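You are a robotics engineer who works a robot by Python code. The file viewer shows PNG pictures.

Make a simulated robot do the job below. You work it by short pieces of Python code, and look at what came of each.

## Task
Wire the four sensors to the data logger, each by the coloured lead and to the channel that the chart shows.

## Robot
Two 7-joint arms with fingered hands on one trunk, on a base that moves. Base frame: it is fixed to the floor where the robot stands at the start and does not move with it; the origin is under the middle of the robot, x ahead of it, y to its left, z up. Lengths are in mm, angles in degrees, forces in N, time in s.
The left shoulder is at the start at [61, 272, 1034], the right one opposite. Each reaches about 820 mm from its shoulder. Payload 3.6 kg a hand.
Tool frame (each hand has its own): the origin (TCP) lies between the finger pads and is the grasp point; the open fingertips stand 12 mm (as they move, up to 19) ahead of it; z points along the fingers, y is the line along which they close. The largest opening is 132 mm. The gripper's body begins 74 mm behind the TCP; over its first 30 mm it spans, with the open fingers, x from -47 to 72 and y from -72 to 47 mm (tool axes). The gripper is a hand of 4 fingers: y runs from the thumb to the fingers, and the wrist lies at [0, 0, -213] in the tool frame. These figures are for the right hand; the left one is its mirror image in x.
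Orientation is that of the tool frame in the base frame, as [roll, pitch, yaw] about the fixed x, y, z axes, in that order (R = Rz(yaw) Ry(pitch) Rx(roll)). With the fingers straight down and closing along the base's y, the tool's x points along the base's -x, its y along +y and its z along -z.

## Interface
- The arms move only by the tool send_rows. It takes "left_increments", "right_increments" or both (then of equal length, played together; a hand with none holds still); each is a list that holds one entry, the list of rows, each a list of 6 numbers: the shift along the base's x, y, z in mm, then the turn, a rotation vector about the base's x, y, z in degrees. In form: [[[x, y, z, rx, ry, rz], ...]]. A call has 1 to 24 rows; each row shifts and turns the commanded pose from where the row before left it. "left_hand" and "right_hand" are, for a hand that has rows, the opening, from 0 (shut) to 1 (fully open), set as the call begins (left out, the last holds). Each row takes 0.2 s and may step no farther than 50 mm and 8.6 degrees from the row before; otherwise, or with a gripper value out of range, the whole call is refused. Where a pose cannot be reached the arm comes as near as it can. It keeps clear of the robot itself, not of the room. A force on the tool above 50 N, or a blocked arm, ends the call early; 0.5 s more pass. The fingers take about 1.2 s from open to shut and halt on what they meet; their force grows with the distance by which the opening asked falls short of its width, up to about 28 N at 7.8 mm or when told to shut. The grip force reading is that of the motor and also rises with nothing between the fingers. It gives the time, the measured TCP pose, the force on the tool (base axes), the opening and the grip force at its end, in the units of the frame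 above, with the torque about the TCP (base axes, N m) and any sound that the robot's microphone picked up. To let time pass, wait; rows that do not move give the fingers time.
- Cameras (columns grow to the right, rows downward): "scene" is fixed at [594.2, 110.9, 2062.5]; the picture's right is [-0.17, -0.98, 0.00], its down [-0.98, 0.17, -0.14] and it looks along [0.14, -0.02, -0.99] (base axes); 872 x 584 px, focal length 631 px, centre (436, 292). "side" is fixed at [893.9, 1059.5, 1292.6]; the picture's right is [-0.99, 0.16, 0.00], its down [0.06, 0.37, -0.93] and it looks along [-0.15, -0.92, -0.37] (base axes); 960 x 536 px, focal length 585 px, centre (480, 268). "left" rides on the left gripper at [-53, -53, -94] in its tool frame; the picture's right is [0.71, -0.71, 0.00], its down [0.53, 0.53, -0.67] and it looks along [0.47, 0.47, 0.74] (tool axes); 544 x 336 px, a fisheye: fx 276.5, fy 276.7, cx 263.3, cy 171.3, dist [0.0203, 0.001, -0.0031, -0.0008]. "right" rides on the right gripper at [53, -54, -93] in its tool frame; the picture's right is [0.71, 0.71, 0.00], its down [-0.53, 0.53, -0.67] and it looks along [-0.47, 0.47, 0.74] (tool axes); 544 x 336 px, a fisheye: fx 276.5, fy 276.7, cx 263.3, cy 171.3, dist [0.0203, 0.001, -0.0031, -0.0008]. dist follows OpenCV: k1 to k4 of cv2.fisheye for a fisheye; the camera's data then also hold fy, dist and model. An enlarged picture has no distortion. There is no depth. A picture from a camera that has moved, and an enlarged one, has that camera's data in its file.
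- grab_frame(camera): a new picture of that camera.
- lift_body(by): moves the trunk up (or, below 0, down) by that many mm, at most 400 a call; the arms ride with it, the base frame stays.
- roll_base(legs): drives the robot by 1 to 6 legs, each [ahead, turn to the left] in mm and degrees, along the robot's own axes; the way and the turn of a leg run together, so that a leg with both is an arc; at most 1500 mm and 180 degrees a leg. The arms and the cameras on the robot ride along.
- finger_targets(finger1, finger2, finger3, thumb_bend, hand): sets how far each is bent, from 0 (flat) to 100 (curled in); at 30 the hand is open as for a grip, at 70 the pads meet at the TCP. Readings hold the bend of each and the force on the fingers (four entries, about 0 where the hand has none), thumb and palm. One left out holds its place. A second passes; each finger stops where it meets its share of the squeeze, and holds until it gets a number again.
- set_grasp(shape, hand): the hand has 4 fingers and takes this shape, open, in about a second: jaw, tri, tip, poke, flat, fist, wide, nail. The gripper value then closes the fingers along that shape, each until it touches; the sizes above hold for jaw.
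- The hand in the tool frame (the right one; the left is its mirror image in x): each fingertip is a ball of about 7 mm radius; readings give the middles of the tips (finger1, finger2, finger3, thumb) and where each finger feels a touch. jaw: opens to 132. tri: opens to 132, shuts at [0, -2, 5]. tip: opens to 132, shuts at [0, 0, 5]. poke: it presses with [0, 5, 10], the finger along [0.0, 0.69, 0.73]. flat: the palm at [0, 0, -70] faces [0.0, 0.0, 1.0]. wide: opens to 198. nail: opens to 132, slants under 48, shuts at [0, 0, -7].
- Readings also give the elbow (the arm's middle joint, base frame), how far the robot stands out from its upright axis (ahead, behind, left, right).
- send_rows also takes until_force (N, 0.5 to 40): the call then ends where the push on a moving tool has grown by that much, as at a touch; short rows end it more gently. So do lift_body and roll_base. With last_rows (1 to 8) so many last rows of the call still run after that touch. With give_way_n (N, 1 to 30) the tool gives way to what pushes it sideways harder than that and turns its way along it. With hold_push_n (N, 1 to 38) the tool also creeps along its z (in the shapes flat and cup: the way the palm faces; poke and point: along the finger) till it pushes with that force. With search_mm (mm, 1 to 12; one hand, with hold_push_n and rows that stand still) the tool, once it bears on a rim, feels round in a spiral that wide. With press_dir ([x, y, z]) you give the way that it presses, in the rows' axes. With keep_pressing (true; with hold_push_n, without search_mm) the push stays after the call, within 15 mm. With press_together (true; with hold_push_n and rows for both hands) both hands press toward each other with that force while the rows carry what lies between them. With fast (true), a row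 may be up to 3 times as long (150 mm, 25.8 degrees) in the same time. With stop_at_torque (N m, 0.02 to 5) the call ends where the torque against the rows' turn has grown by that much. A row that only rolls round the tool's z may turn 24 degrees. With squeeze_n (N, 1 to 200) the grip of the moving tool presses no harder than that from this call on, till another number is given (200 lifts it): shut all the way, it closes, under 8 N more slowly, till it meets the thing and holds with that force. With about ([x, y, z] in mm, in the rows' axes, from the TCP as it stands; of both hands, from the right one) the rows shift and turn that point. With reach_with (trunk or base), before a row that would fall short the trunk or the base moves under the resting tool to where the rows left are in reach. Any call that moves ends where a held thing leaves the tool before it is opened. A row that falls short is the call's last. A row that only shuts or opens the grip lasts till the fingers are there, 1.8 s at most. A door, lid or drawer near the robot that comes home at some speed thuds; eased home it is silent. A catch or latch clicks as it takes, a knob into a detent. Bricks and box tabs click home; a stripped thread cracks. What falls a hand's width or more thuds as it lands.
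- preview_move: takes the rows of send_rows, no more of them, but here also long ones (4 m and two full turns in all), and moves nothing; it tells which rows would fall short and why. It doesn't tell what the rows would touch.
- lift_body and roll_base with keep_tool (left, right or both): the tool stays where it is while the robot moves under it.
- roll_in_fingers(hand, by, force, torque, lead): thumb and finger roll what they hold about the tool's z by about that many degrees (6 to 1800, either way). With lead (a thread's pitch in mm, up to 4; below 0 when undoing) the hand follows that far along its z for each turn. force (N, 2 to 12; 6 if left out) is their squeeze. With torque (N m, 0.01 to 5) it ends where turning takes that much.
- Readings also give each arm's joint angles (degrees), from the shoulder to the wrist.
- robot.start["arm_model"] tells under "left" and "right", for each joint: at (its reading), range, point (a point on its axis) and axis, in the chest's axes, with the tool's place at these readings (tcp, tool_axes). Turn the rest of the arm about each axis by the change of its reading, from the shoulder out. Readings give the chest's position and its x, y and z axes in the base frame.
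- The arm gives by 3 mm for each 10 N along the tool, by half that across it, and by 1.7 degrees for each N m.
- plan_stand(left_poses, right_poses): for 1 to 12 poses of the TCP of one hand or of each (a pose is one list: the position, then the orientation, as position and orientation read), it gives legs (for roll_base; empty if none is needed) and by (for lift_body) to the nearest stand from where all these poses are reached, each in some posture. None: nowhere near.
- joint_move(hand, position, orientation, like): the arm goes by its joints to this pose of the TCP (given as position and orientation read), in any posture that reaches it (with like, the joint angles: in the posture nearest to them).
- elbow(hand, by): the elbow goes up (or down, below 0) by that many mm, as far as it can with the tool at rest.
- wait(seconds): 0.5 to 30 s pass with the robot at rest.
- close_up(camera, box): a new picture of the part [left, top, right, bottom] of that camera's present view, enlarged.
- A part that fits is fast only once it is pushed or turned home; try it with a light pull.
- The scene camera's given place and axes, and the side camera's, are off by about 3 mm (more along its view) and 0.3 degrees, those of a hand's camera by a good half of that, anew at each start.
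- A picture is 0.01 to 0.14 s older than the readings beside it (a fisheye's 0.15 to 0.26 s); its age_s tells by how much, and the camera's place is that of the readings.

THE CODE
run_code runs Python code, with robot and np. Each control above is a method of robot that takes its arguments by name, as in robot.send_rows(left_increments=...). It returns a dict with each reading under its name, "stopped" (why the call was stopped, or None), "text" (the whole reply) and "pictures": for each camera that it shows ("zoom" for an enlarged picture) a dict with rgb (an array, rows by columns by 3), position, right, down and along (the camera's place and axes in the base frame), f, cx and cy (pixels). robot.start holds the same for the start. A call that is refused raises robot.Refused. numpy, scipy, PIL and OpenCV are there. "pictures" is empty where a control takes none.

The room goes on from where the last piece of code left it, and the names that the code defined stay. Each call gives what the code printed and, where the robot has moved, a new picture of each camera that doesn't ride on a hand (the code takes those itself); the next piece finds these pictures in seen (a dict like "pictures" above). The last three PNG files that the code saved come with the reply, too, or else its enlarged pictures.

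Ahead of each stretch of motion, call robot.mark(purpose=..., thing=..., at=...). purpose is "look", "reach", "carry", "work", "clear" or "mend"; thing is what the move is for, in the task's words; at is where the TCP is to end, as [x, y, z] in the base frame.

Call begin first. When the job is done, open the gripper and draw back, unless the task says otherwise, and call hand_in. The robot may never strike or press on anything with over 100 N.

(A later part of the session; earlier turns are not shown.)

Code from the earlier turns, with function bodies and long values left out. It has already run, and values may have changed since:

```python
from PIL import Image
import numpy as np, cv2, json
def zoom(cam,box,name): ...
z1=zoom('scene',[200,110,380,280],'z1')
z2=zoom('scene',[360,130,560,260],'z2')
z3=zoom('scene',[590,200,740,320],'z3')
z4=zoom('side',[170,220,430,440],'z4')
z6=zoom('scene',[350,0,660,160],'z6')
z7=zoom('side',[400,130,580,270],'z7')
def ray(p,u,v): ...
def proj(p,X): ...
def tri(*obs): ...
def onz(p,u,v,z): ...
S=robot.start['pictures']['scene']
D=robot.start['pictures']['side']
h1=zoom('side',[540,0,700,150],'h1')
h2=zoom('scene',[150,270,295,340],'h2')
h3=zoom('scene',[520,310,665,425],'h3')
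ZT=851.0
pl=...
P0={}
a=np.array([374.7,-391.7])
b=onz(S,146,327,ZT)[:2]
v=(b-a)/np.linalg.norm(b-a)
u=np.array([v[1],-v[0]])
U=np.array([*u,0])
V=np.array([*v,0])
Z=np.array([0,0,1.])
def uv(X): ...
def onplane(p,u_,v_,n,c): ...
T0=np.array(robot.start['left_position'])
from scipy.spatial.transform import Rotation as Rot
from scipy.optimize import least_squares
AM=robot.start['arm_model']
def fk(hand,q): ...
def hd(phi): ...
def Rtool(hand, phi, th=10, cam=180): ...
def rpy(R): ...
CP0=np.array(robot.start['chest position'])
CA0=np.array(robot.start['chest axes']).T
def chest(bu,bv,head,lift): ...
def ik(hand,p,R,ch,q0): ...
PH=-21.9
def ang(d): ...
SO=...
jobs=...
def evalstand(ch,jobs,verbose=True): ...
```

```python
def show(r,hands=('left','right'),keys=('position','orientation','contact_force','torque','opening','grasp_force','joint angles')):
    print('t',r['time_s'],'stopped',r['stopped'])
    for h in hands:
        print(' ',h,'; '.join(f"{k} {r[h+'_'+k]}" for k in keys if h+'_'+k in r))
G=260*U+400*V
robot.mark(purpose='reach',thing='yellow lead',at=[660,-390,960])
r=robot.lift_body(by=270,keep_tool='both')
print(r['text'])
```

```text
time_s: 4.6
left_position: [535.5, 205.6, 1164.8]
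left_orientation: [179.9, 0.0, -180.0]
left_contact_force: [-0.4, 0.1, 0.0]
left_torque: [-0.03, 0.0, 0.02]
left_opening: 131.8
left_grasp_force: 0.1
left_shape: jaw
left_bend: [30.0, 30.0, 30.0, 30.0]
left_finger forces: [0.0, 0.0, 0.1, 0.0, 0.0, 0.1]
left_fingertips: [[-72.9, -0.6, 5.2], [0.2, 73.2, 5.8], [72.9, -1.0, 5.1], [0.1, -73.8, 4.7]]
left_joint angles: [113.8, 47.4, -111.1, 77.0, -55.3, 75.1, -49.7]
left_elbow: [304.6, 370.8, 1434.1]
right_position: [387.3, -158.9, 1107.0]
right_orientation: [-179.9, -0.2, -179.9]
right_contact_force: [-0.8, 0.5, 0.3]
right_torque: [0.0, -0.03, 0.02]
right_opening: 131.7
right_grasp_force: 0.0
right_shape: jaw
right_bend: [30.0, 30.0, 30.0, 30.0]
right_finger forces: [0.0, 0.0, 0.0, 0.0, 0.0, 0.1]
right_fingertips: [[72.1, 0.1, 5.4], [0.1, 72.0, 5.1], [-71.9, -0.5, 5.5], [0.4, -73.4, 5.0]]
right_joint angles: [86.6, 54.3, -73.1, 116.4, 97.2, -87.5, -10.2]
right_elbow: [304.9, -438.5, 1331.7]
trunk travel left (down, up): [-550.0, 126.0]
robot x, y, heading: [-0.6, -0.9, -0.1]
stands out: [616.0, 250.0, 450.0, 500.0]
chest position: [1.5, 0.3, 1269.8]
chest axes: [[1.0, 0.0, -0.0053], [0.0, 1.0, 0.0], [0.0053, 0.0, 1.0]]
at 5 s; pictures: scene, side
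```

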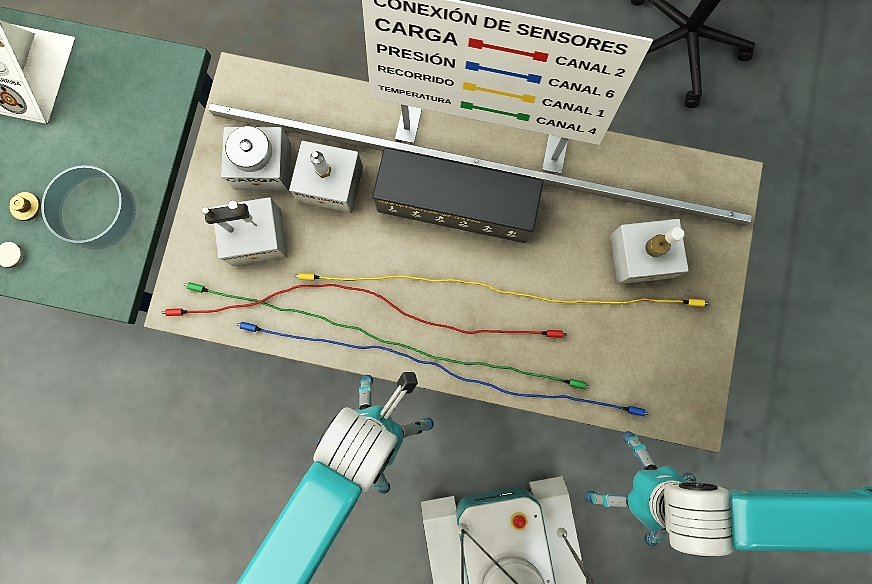

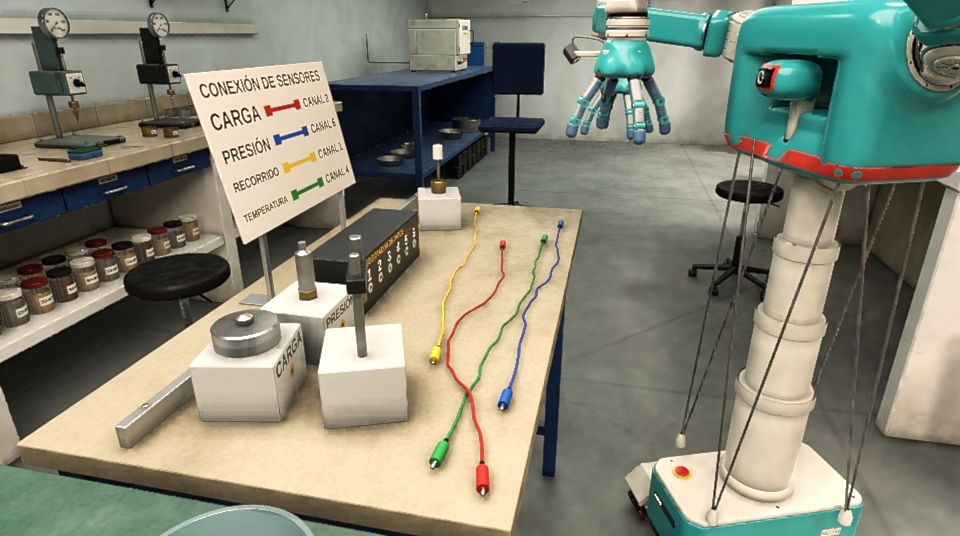

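```python
def zq(cam,box):
    return robot.close_up(camera=cam,box=[float(b) for b in box])['pictures']['zoom']
def zat(cam,X,w=145):
    p=S if cam=='scene' else D
    c=proj(p,X);h=w*(584/872 if cam=='scene' else 536/960)
    W,H=(872,584) if cam=='scene' else (960,536)
    l=np.clip(c[0]-w/2,0,W-w);t=np.clip(c[1]-h/2,0,H-h)
    return zq(cam,[l,t,l+w,t+h])
def save(p,n): Image.fromarray(p['rgb'] if isinstance(p,dict) else p).save(n+'.png')
REF={n:zat('scene',X) for n,X in dict(carga=[1050,370,910],rec=[920,410,910],pres=[1000,255,910],temp=[760,-325,910],logL=[915,100,900],logR=[860,-40,900]).items()}
REFD={n:zat('side',X,160) for n,X in dict(carga=[1023,387,891],log=[885,30,891],temp=[740,-322,900],rec=[900,420,900]).items()}
save(REF['logL'],'a');save(REFD['log'],'b');save(REFD['carga'],'c')
CP0=np.array([1.5,0.3,1269.8-270]);CA0=np.eye(3)
evalstand(chest(290,400,PH,270),jobs);
```

```text
yelR [ 50.  67. -74.  75.  76. -64.  59.] 0 51 | ch1 [ 79.  -2. -86.  51.  74. -69.  26.] 0 21 elb [ 653.  -16. 1199.]
redR [ 59.  54. -88. 115.  60. -77. 116.] 0 29 | ch2 [ 77.   8. -87.  64.  72. -70.  30.] 0 31 elb [ 647.  -71. 1201.]
greenR [ 42.  68. -80. 130.  51. -81. 123.] 0 14 | temp [ 45.  73. -66.  92.  79. -58. -34.] 0 52 elb [ 380. -317. 1225.]
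blueR [ 18.  86. -60. 128.  51. -69. 102.] 0 16 | ch6 [ 68.  39. -84.  91.  66. -68.  26.] 0 47 elb [ 565. -225. 1206.]
redL [  40.   86.  -84.  128. -125.   65.   31.] 0 16 | carga [  64.   62.  -86.   96. -109.   60.  -70.] 0 48 elb [ 843.  632. 1240.]
greenL [  47.   78.  -86.  123. -124.   67.  -71.] 0 21 | ch4 [  84.    0.  -96.   53.  -97.   64. -151.] 0 21 elb [ 787.  301. 1221.]
blueL [  58.   60. -100.  133. -130.   77.  -41.] 0 11 | pres [  81.   47. -106.   97. -106.   52. -150.] 0 22 elb [ 872.  529. 1277.]
yelL [  73.   41. -100.  106. -108.   71.  -41.] 0 38 | rec [  60.   67.  -95.  134. -132.   71. -113.] 0 10 elb [ 827.  662. 1237.]
at 5 s; pictures: a.png, b.png, c.png
```

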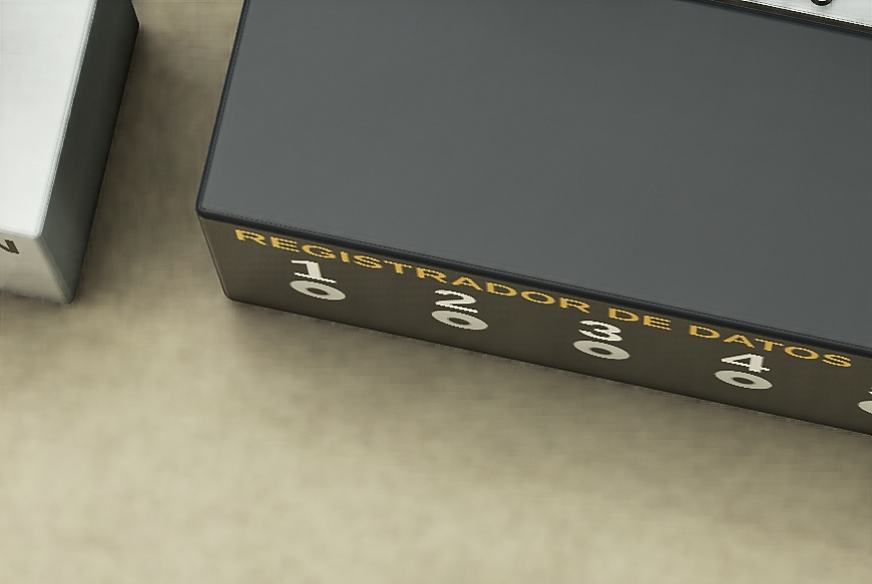

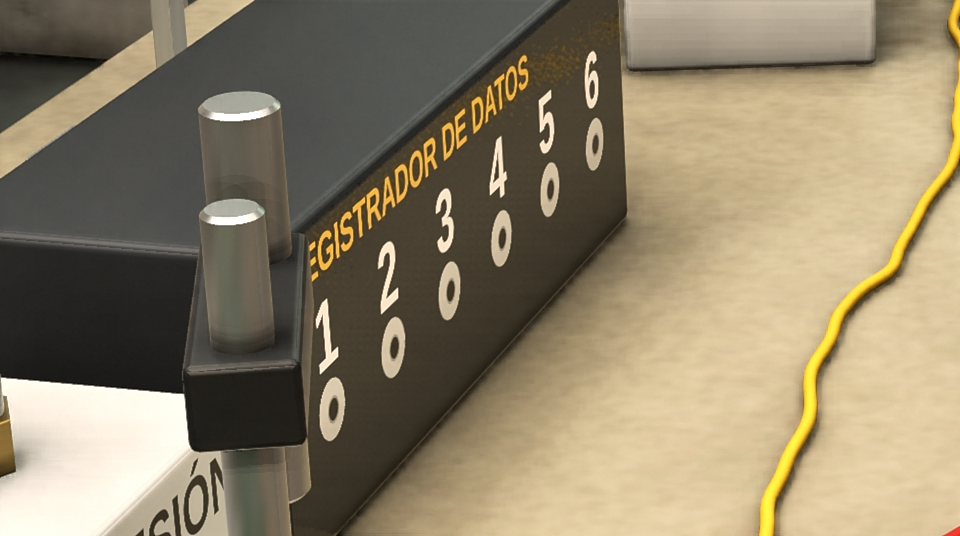

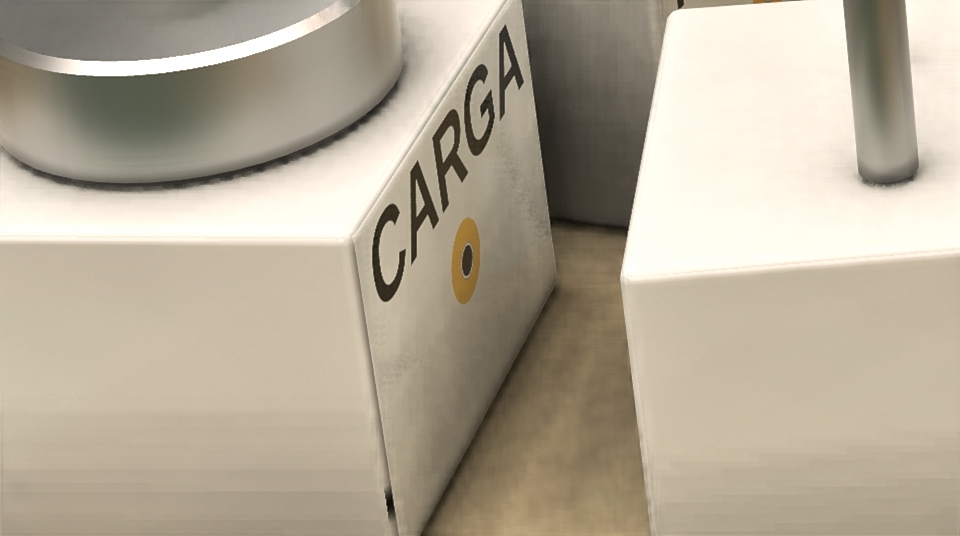

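```python
from scipy.optimize import fsolve
G=280*U+400*V
def drive(legs,s=(-0.6,-0.9,-0.1)):
    x,y,h=s
    for L,a in legs:
        for i in range(50):
            h+=a/100;x+=L/50*np.cos(np.radians(h));y+=L/50*np.sin(np.radians(h));h+=a/100
    return np.array([x,y,h])
f=lambda p:drive([[60,p[0]],[p[1],0],[60,PH+0.1-p[0]]])[:2]-G[:2]
p=fsolve(f,[40,380]);legs=[[60,float(p[0])],[float(p[1]),0],[60,float(PH+0.1-p[0])]]
print(legs)
r=robot.roll_base(legs=legs)
print(r['text'])
```

```text
[[60, 38.944184772873236], [381.97921895216456, 0], [60, -60.74418477287323]]
time_s: 12.2
left_position: [991.8, 300.9, 1166.1]
left_orientation: [-180.0, 0.1, 158.9]
left_contact_force: [-0.2, 0.9, -0.1]
left_torque: [-0.04, 0.03, 0.01]
left_opening: 131.8
left_grasp_force: 0.1
left_shape: jaw
left_bend: [30.0, 30.0, 30.0, 30.0]
left_finger forces: [0.0, 0.0, 0.0, 0.1, 0.0, 0.0]
left_fingertips: [[-72.9, -0.6, 5.2], [0.2, 73.2, 5.8], [72.9, -1.0, 5.1], [0.1, -73.8, 4.7]]
left_joint angles: [113.8, 47.3, -110.9, 76.9, -55.3, 75.2, -49.5]
left_elbow: [835.7, 537.8, 1439.4]
right_position: [721.3, 12.4, 1109.9]
right_orientation: [-179.9, 0.0, 159.0]
right_contact_force: [1.2, -0.7, 0.3]
right_torque: [0.02, 0.0, 0.03]
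right_opening: 131.7
right_grasp_force: 0.1
right_shape: jaw
right_bend: [30.0, 30.0, 30.0, 30.0]
right_finger forces: [0.1, 0.0, 0.0, 0.0, 0.1, 0.0]
right_fingertips: [[72.1, 0.1, 5.4], [0.1, 72.0, 5.1], [-71.9, -0.5, 5.5], [0.4, -73.4, 5.0]]
right_joint angles: [86.7, 54.6, -73.0, 116.5, 97.3, -87.6, -10.4]
right_elbow: [545.8, -215.9, 1329.8]
trunk travel left (down, up): [-548.0, 128.0]
robot x, y, heading: [417.8, 302.4, -21.1]
stands out: [616.0, 260.0, 449.0, 501.0]
chest position: [420.9, 300.9, 1271.7]
chest axes: [[0.9329, -0.3601, -0.0051], [0.3601, 0.9329, -0.0001], [0.0048, -0.0017, 1.0]]
at 12 s; pictures: scene, side
```

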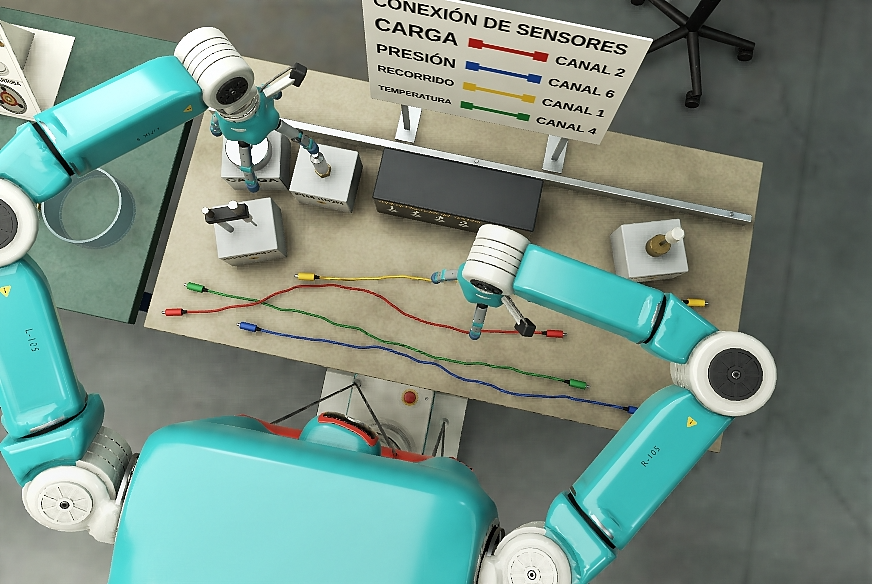

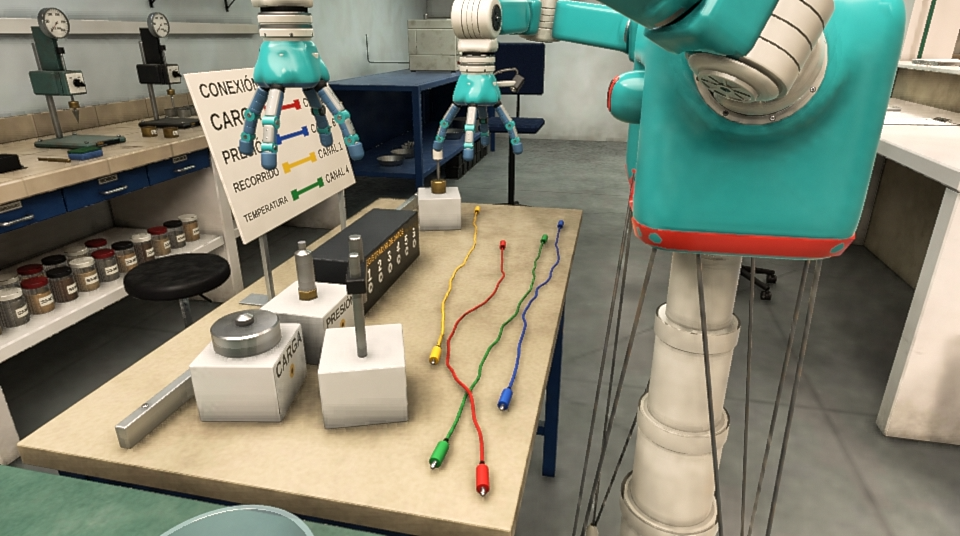

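```python
ST=r
def curchest(r): return np.array(r['chest position']),np.array(r['chest axes']).T
evalstand(curchest(r),jobs)
def gf(c): return robot.grab_frame(camera=c)['pictures'][c]
fr=gf('right');fl=gf('left')
Image.fromarray(fr['rgb']).resize((1088,672),Image.BICUBIC).save('a.png');Image.fromarray(fl['rgb']).resize((1088,672),Image.BICUBIC).save('b.png')
import inspect
print([m for m in dir(robot) if not m.startswith('_')])
```

```text
yelR [ 49.  67. -72.  66.  79. -63.  51.] 0 52 | ch1 [ 77.   6. -86.  58.  72. -69.  27.] 0 29 elb [ 654.  -17. 1199.]
redR [ 56.  60. -86. 114.  60. -75. 109.] 0 30 | ch2 [ 76.  15. -86.  69.  71. -69.  29.] 0 38 elb [ 643.  -66. 1202.]
greenR [ 38.  73. -75. 127.  52. -77. 116.] 0 17 | temp [ 42.  74. -61.  84.  83. -58. -43.] 0 57 elb [ 381. -280. 1221.]
blueR [ 22.  90. -65. 123.  55. -61.  98.] 0 21 | ch6 [ 66.  44. -82.  91.  67. -67.  20.] 0 48 elb [ 551. -205. 1208.]
redL [  45.   78.  -86.  127. -125.   70.   36.] 0 17 | carga [  67.   55.  -88.   92. -108.   61.  -67.] 0 52 elb [ 852.  638. 1237.]
greenL [  54.   71.  -91.  121. -122.   69.  -66.] 0 23 | ch4 [  83.  -15.  -91.   26.  -95.   66. -166.] 0 6 elb [ 724.  295. 1202.]
blueL [  64.   51. -103.  129. -126.   76.  -38.] 0 15 | pres [  82.   39. -105.   91. -103.   53. -151.] 0 21 elb [ 870.  534. 1270.]
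yelL [  74.   34. -100.   99. -105.   72.  -42.] 0 43 | rec [  67.   58.  -98.  130. -129.   71. -108.] 0 14 elb [ 846.  657. 1238.]
['Refused', 'start']
at 12 s; pictures: a.png, b.png
```

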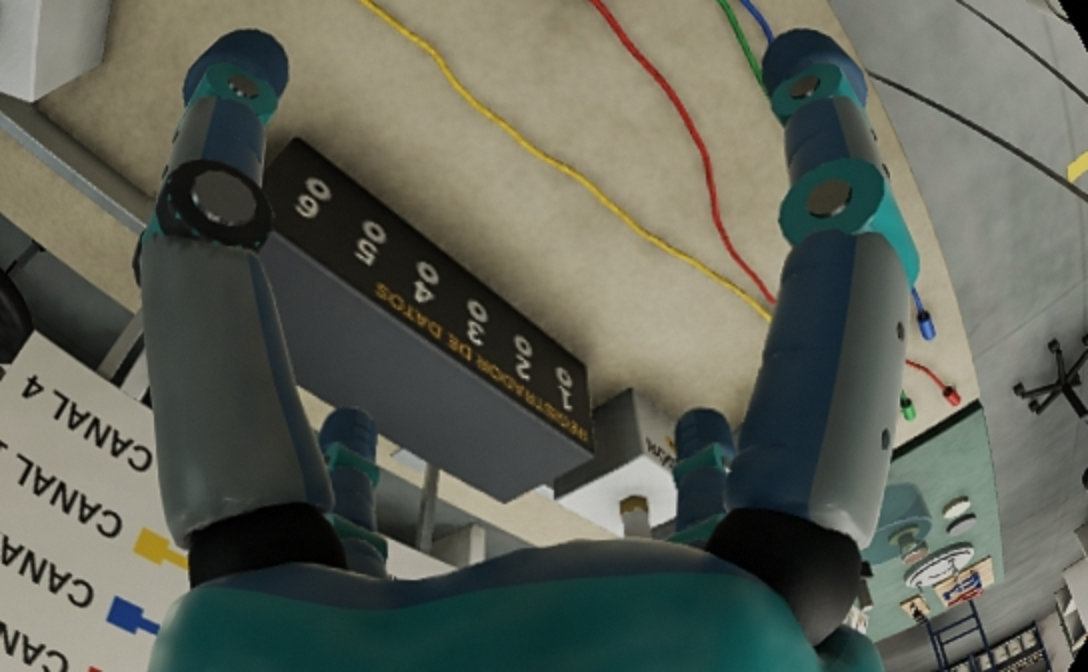

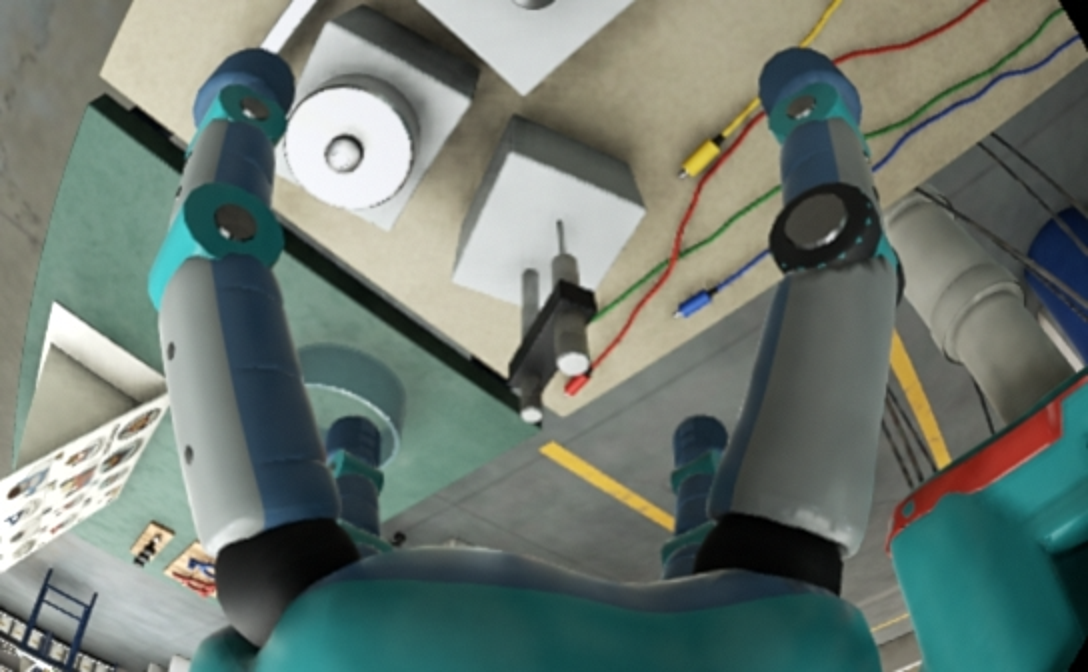

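```python
from scipy.spatial.transform import Slerp
from scipy.interpolate import PchipInterpolator
LAST={'r':r}
def pose(h,r=None):
    r=r or LAST['r']
    return np.array(r[h+'_position'],float),Rot.from_euler('xyz',r[h+'_orientation'],degrees=True).as_matrix()
def rows_path(p0,R0,wps,step=42,rstep=7.8,ease=True,nmin=2):
    # wps: list of (pos,R); corners are rounded, the speed eases in and out
    P=[p0]+[np.array(w[0],float) for w in wps];Rs=[R0]+[w[1] for w in wps]
    seg=[max(np.linalg.norm(P[i+1]-P[i])/step,np.degrees(Rot.from_matrix(Rs[i+1]@Rs[i].T).magnitude())/rstep,1e-3) for i in range(len(wps))]
    s=np.r_[0,np.cumsum(seg)]
    fp=PchipInterpolator(s,np.array(P)) if len(wps)>1 else (lambda t:P[0]+np.outer(t/s[-1],P[1]-P[0]))
    sl=Slerp(s,Rot.from_matrix(np.array(Rs)))
    n=max(nmin,int(np.ceil(s[-1])))
    while True:
        w=np.ones(n)
        if ease and n>=4: w[0]=0.5;w[-1]=0.35;w[-2]=0.75
        t=np.clip(np.r_[0,np.cumsum(w)]/w.sum()*s[-1],0,s[-1])
        pp=fp(t);rr=sl(t)
        dp=np.diff(pp,axis=0);dr=np.degrees((rr[1:]*rr[:-1].inv()).as_rotvec())
        if np.linalg.norm(dp,axis=1).max()<=min(49,step*1.15) and np.linalg.norm(dr,axis=1).max()<=min(8.5,rstep*1.1): break
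        n+=1
    return np.c_[dp,dr].round(3).tolist()
def send(h,rows,op=None,**kw):
    out=None
    for i in range(0,len(rows),24):
        a={h+'_increments':[rows[i:i+24]]}
        if op is not None and i==0: a[h+'_hand']=op
        out=robot.send_rows(**a,**kw);LAST['r']=out
        if out['stopped']: break
    return out
def prev(h,rows):
    return robot.preview_move(**{h+'_increments':[rows[:24]]})['text']
def plan(h,wps,**kw): return rows_path(*pose(h),wps,**kw)
def fing(h,r=None):
    r=r or LAST['r']
    print('  tips',r[h+'_fingertips'],'bend',r[h+'_bend'],'ff',r[h+'_finger forces'],[ (k,r[k]) for k in r if 'touch' in k or 'sound' in k])
TH=10
m,d=P0['yelR'];Rg=Rtool('right',ang(d),TH)
hov=m-18*d+Z*55
p0,R0=pose('right')
Rm=Slerp([0,1],Rot.from_matrix([R0,Rg]))(0.6).as_matrix()
rows=plan('right',[([665,-240,1040],Rm),(hov,Rg)])
print(len(rows),hov);print(prev('right',rows))
```

```text
17 [ 657.67 -390.45  913.  ]
every row is in reach
right fingertips at the last pose, as now bent (base frame): [[718.0, -354.0, 900.0], [695.0, -452.0, 918.0], [596.0, -428.0, 918.0], [619.0, -329.0, 900.0]]
at 12 s; pictures: scene, side
```

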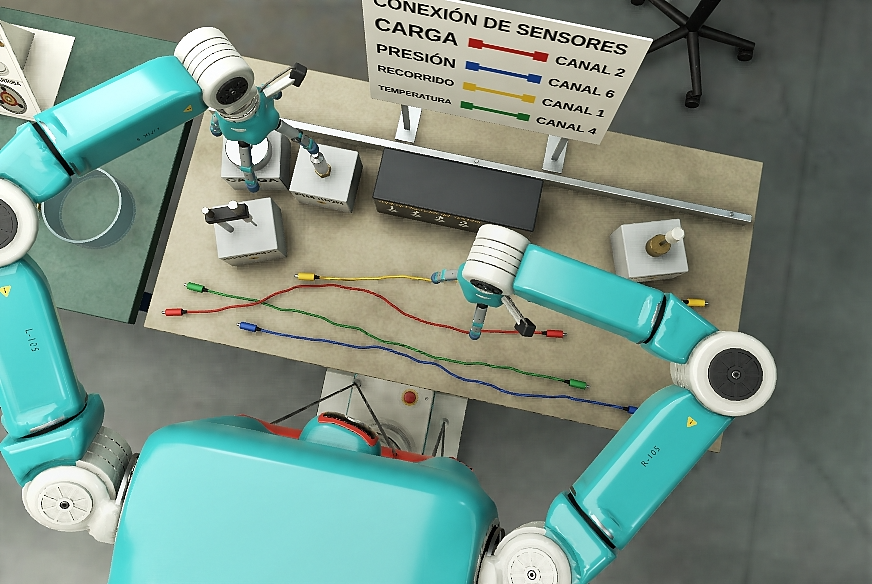

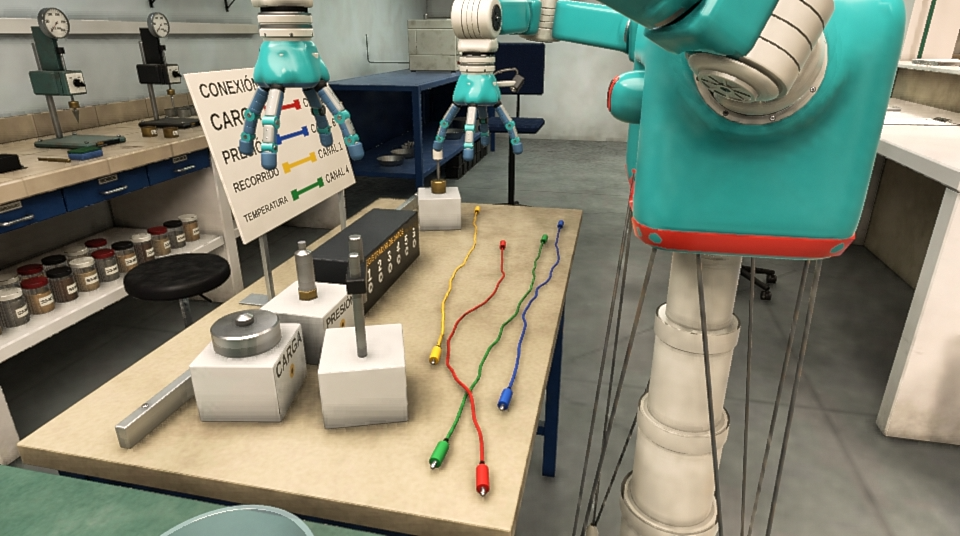

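```python
robot.mark(purpose='reach',thing='yellow lead, right plug',at=(hov-Z*46).round(0).tolist())
r=send('right',rows,op=0.29)
show(r,('right',));fing('right');print(r['pictures'].keys())
fr1=gf('right')
Image.fromarray(fr1['rgb']).resize((1088,672),Image.BICUBIC).save('a.png')
zr1=zq('right',[183,80,343,240]);save(zr1,'b')
save(zat('side',pose('right')[0]+Z*30,160),'c')
print({a:b for a,b in zr1.items() if a!='rgb'})
```

```text
t 16.8 stopped None
  right position [657.5, -390.5, 913.6]; orientation [173.0, 7.1, 31.0]; contact_force [-0.8, 0.4, 0.5]; torque [0.01, 0.03, 0.0]; opening 38.8; grasp_force 0.0; joint angles [56.4, 72.4, -79.9, 72.4, 84.0, -63.9, 52.7]
  tips [[25.1, 0.1, 4.5], [-0.2, 26.2, 5.2], [-24.9, -0.3, 5.1], [0.0, -26.3, 5.3]] bend [59.0, 58.0, 59.0, 59.0] ff [0.1, 0.0, 0.0, 0.1, 0.0, 0.0] []
dict_keys([])
{'position': array([ 678.9, -300.2,  993.5]), 'right': array([ 0.97, -0.23, -0.  ]), 'down': array([-0.14, -0.6 ,  0.79]), 'along': array([-0.18, -0.77, -0.62]), 'f': 883.0, 'cx': 272.8, 'cy': 312.0, 'age_s': 0.202}
at 17 s; pictures: scene, side, a.png, b.png, c.png
```

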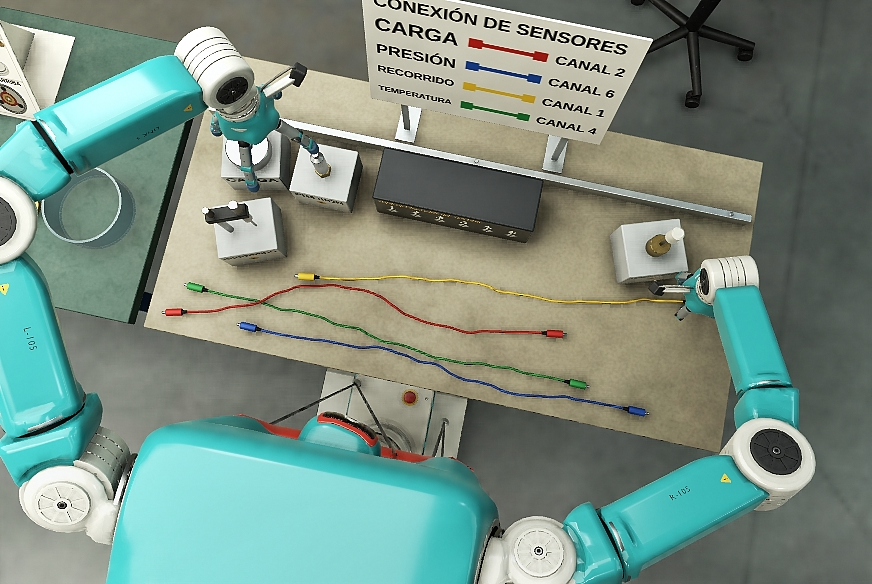

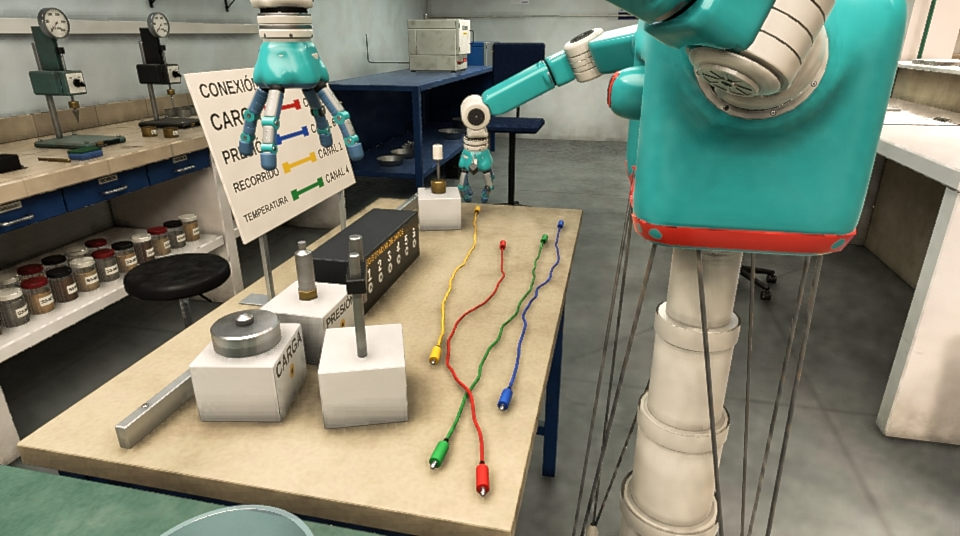

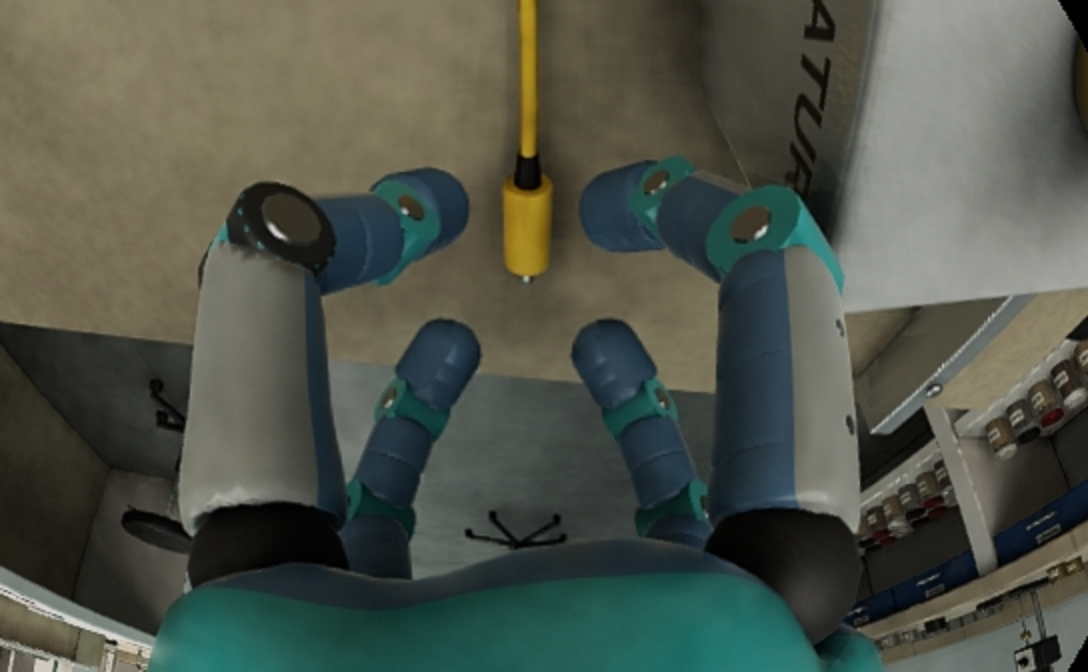

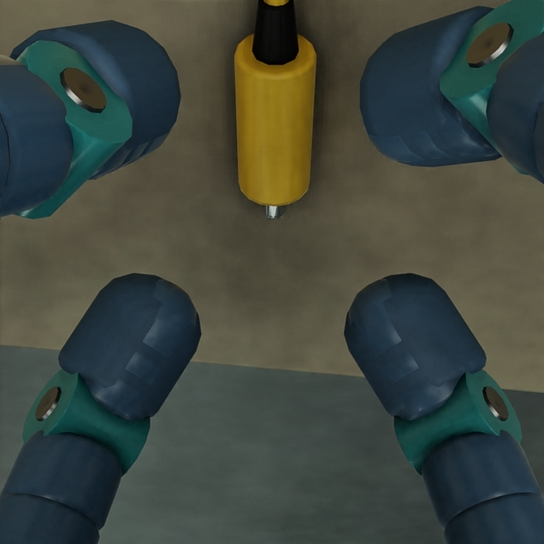

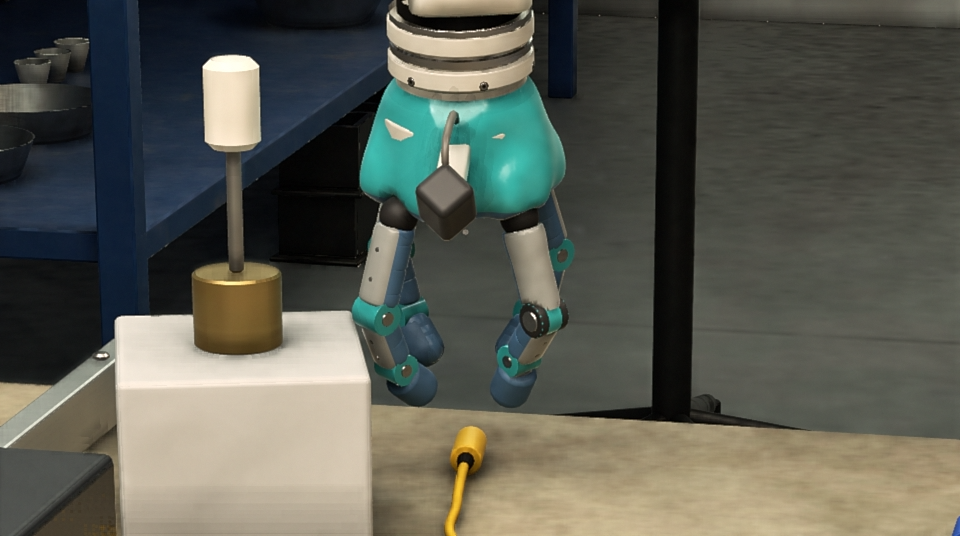

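```python
def toolcam(p,h,r=None):
    t,R=pose(h,r);q=dict(p)
    q['position']=R.T@(np.array(p['position'])-t)
    for k in('right','down','along'): q[k]=R.T@np.array(p[k])
    return q
tc=toolcam(fr1,'right');print(tc['position'],tc['along'])
for off in (7,8,9):
  print(off,'thumb PIP',onplane(tc,145,110.5,[1,0,0],off),'DIP',onplane(tc,205,103.5,[1,0,0],off),'f1 PIP',onplane(tc,376,111.5,[0,1,0],-off),'DIP',onplane(tc,328,91,[0,1,0],-off))
tc0=toolcam(fr,'right',ST)
print('open: thumb PIP',onplane(tc0,110,99,[1,0,0],8),'DIP',onplane(tc0,121,43,[1,0,0],8),'f1 PIP',onplane(tc0,414,99,[0,1,0],-8),onplane(tc0,402,43,[0,1,0],-8))
tz=toolcam(zr1,'right')
print('front DIP pins',onplane(tz,48,403,[0,1,0],-8),onplane(tz,496,403,[1,0,0],8))
print('tips proj',proj(tz,np.array(r['right_fingertips'])))
for z in (856,858,860): print(z,'rear face',onz(zr1,275,52,z),'pin tip',onz(zr1,273,214,z),'width',np.linalg.norm(onz(zr1,234,60,z)-onz(zr1,317,62,z)).round(1))
print(P0['yelR'][0]-15.5*P0['yelR'][1],P0['yelR'][0]+23*P0['yelR'][1])
save(zq('right',[90,60,250,220]),'a');save(zq('right',[270,60,430,220]),'b');save(zat('scene',pose('right')[0]),'c')
```

```text
[ 54.48 -55.25 -94.74] [-0.47  0.47  0.74]
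7 thumb PIP [  7.  -53.6 -31.2] DIP [  7.  -37.2  -6.9] f1 PIP [ 51.5  -7.  -29.3] DIP [40.7 -7.  -1.3]
8 thumb PIP [  8.  -53.6 -32.6] DIP [  8.  -37.6  -8.8] f1 PIP [ 51.5  -8.  -30.7] DIP [41.  -8.  -3.2]
9 thumb PIP [  9.  -53.6 -33.9] DIP [  9.  -38.  -10.6] f1 PIP [ 51.6  -9.  -32. ] DIP [41.3 -9.  -5.1]
open: thumb PIP [  8.  -59.4 -35.6] DIP [  8.  -70.1  -9.1] f1 PIP [ 61.4  -8.  -38.7] [ 71.2  -8.  -13.2]
front DIP pins [-41.2  -8.   -3.5] [ 8.  39.4 -4.6]
tips proj [[413.67 141.95]
 [391.73 341.3 ]
 [160.49 335.85]
 [131.16 132.32]]
856 rear face [ 656.2 -395.9  856. ] pin tip [ 646. -437.  856.] width 15.5
858 rear face [ 656.6 -394.5  858. ] pin tip [ 646.5 -435.   858. ] width 15.1
860 rear face [ 656.9 -393.1  860. ] pin tip [ 647. -433.  860.] width 15.0
[ 657.08 -392.88  858.  ] [ 648.06 -430.31  858.  ]
at 17 s; pictures: a.png, b.png, c.png
```

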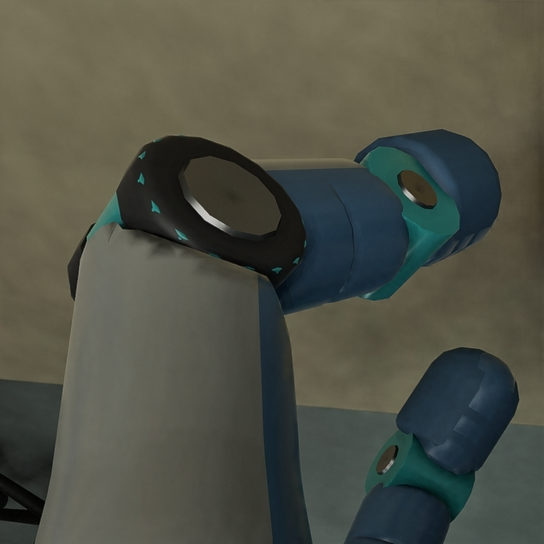

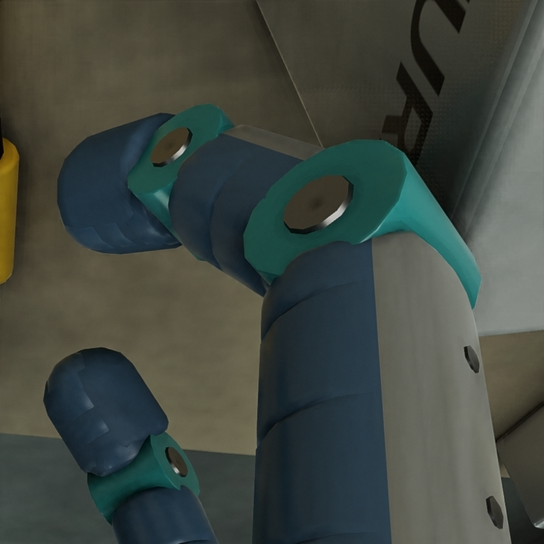

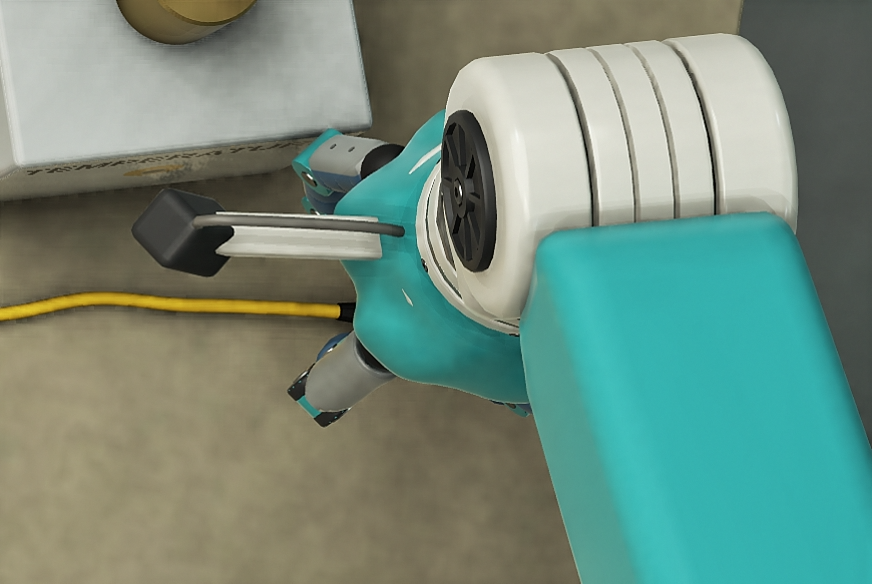

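```python
print(tc0['position'],tc['position'])
r=robot.finger_targets(finger1=100,thumb_bend=100,hand='right');LAST['r']=r
show(r,('right',));fing('right')
fr2=gf('right')
Image.fromarray(fr2['rgb']).resize((1088,672),Image.BICUBIC).save('a.png')
save(zat('side',pose('right')[0]+Z*30,160),'c')
print(toolcam(fr2,'right')['position'])
```

```text
[ 54.48 -51.6  -93.11] [ 54.48 -55.25 -94.74]
t 18.0 stopped None
  right position [657.3, -390.6, 913.4]; orientation [173.0, 7.1, 31.0]; contact_force [0.5, 0.0, 0.5]; torque [-0.02, 0.01, 0.01]; opening 15.9; grasp_force 0.1; joint angles [56.4, 72.4, -79.9, 72.3, 84.0, -63.9, 52.7]
  tips [[-10.2, -0.2, -16.2], [-0.2, 26.2, 5.2], [-24.9, -0.3, 5.1], [-0.7, 23.4, -34.2]] bend [85.0, 58.0, 59.0, 100.0] ff [0.1, 0.0, 0.0, 0.1, 0.0, 0.0] []
[ 54.55 -55.18 -94.84]
at 18 s; pictures: scene, side, a.png, c.png
```

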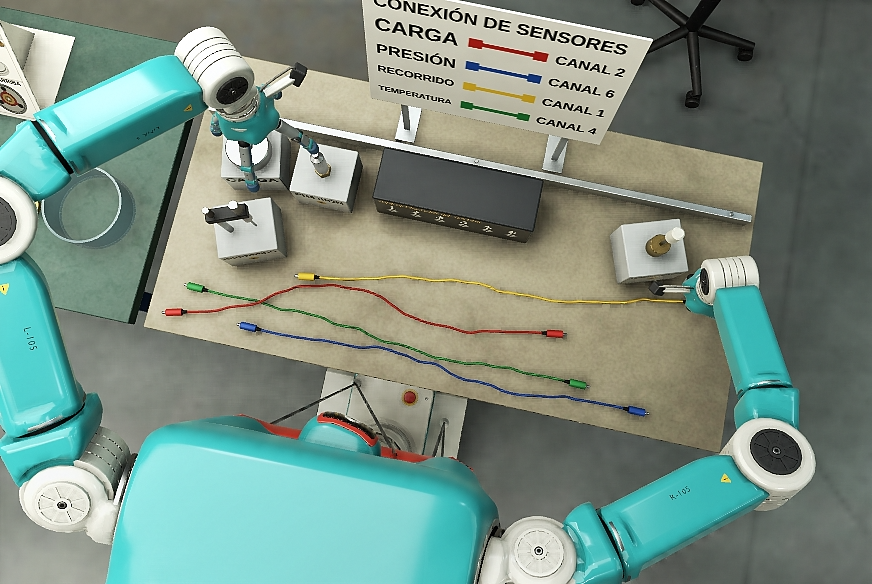

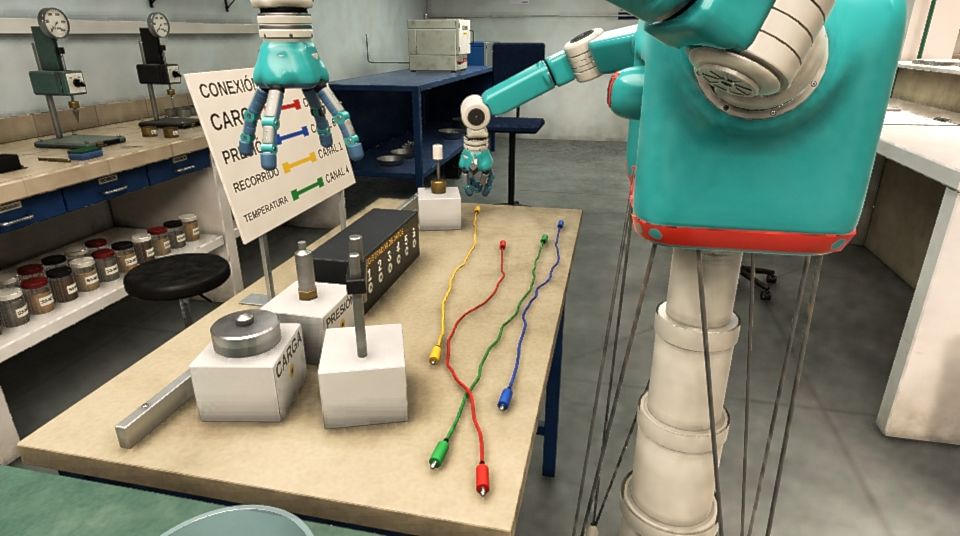

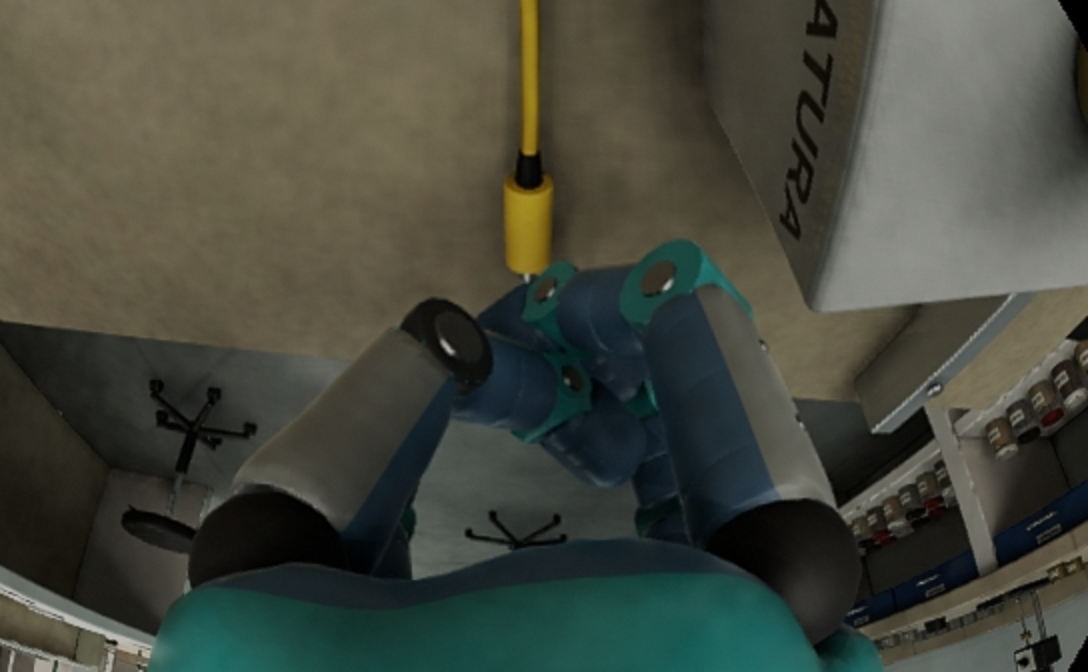

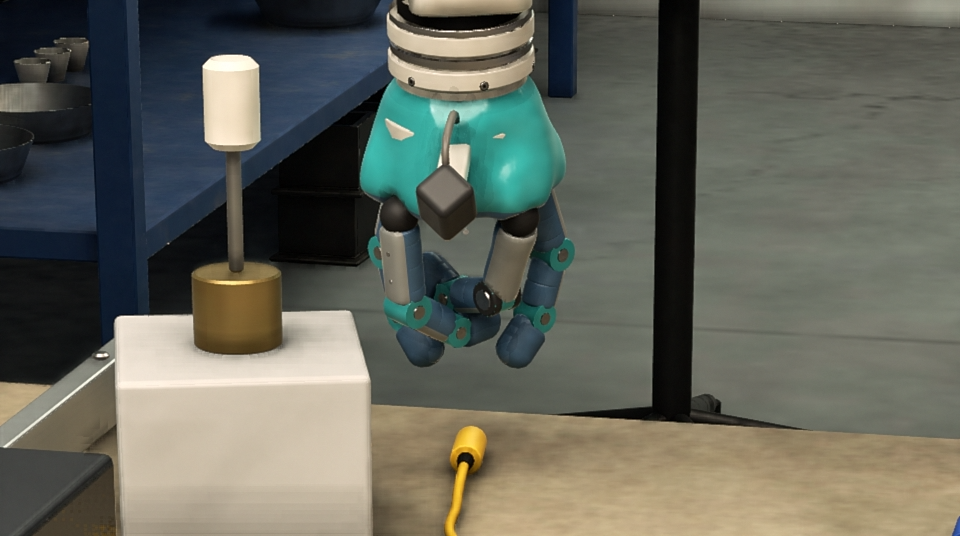

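```python
tc=toolcam(fr2,'right')
print('thumb100 PIP',onplane(tc,229,169,[1,0,0],8),'DIP',onplane(tc,286,190,[1,0,0],8),'f1@85 PIP',onplane(tc,329,138.5,[0,1,0],-8),'DIP',onplane(tc,273,144.5,[0,1,0],-8))
r=robot.set_grasp(shape='poke',hand='right');LAST['r']=r
show(r,('right',));fing('right')
fr3=gf('right')
Image.fromarray(fr3['rgb']).resize((1088,672),Image.BICUBIC).save('a.png')
save(zat('side',pose('right')[0]+Z*30,160),'c')
```

```text
thumb100 PIP [  8.  -23.2 -32.2] DIP [  8.    3.6 -22.6] f1@85 PIP [ 35.4  -8.  -28.1] DIP [12.8 -8.  -9.8]
t 19.6 stopped None
  right position [653.3, -392.7, 912.7]; orientation [173.0, 7.4, 31.1]; contact_force [-7.5, -1.4, -1.1]; torque [0.0, -0.1, 0.06]; opening 0.2; grasp_force 0.1; joint angles [56.1, 72.7, -80.0, 72.4, 84.0, -63.9, 52.6]
  tips [[15.2, 0.1, -27.1], [-0.4, 17.0, -25.2], [-16.5, -0.2, -24.1], [-0.3, 3.9, 3.5]] bend [79.0, 77.0, 77.0, 87.0] ff [5.5, 0.0, 0.0, 0.0, 0.0, 0.1] [('right_touch', [[62.1, 3.7, -36.3], None, None, None])]
at 20 s; pictures: scene, side, a.png, c.png
```

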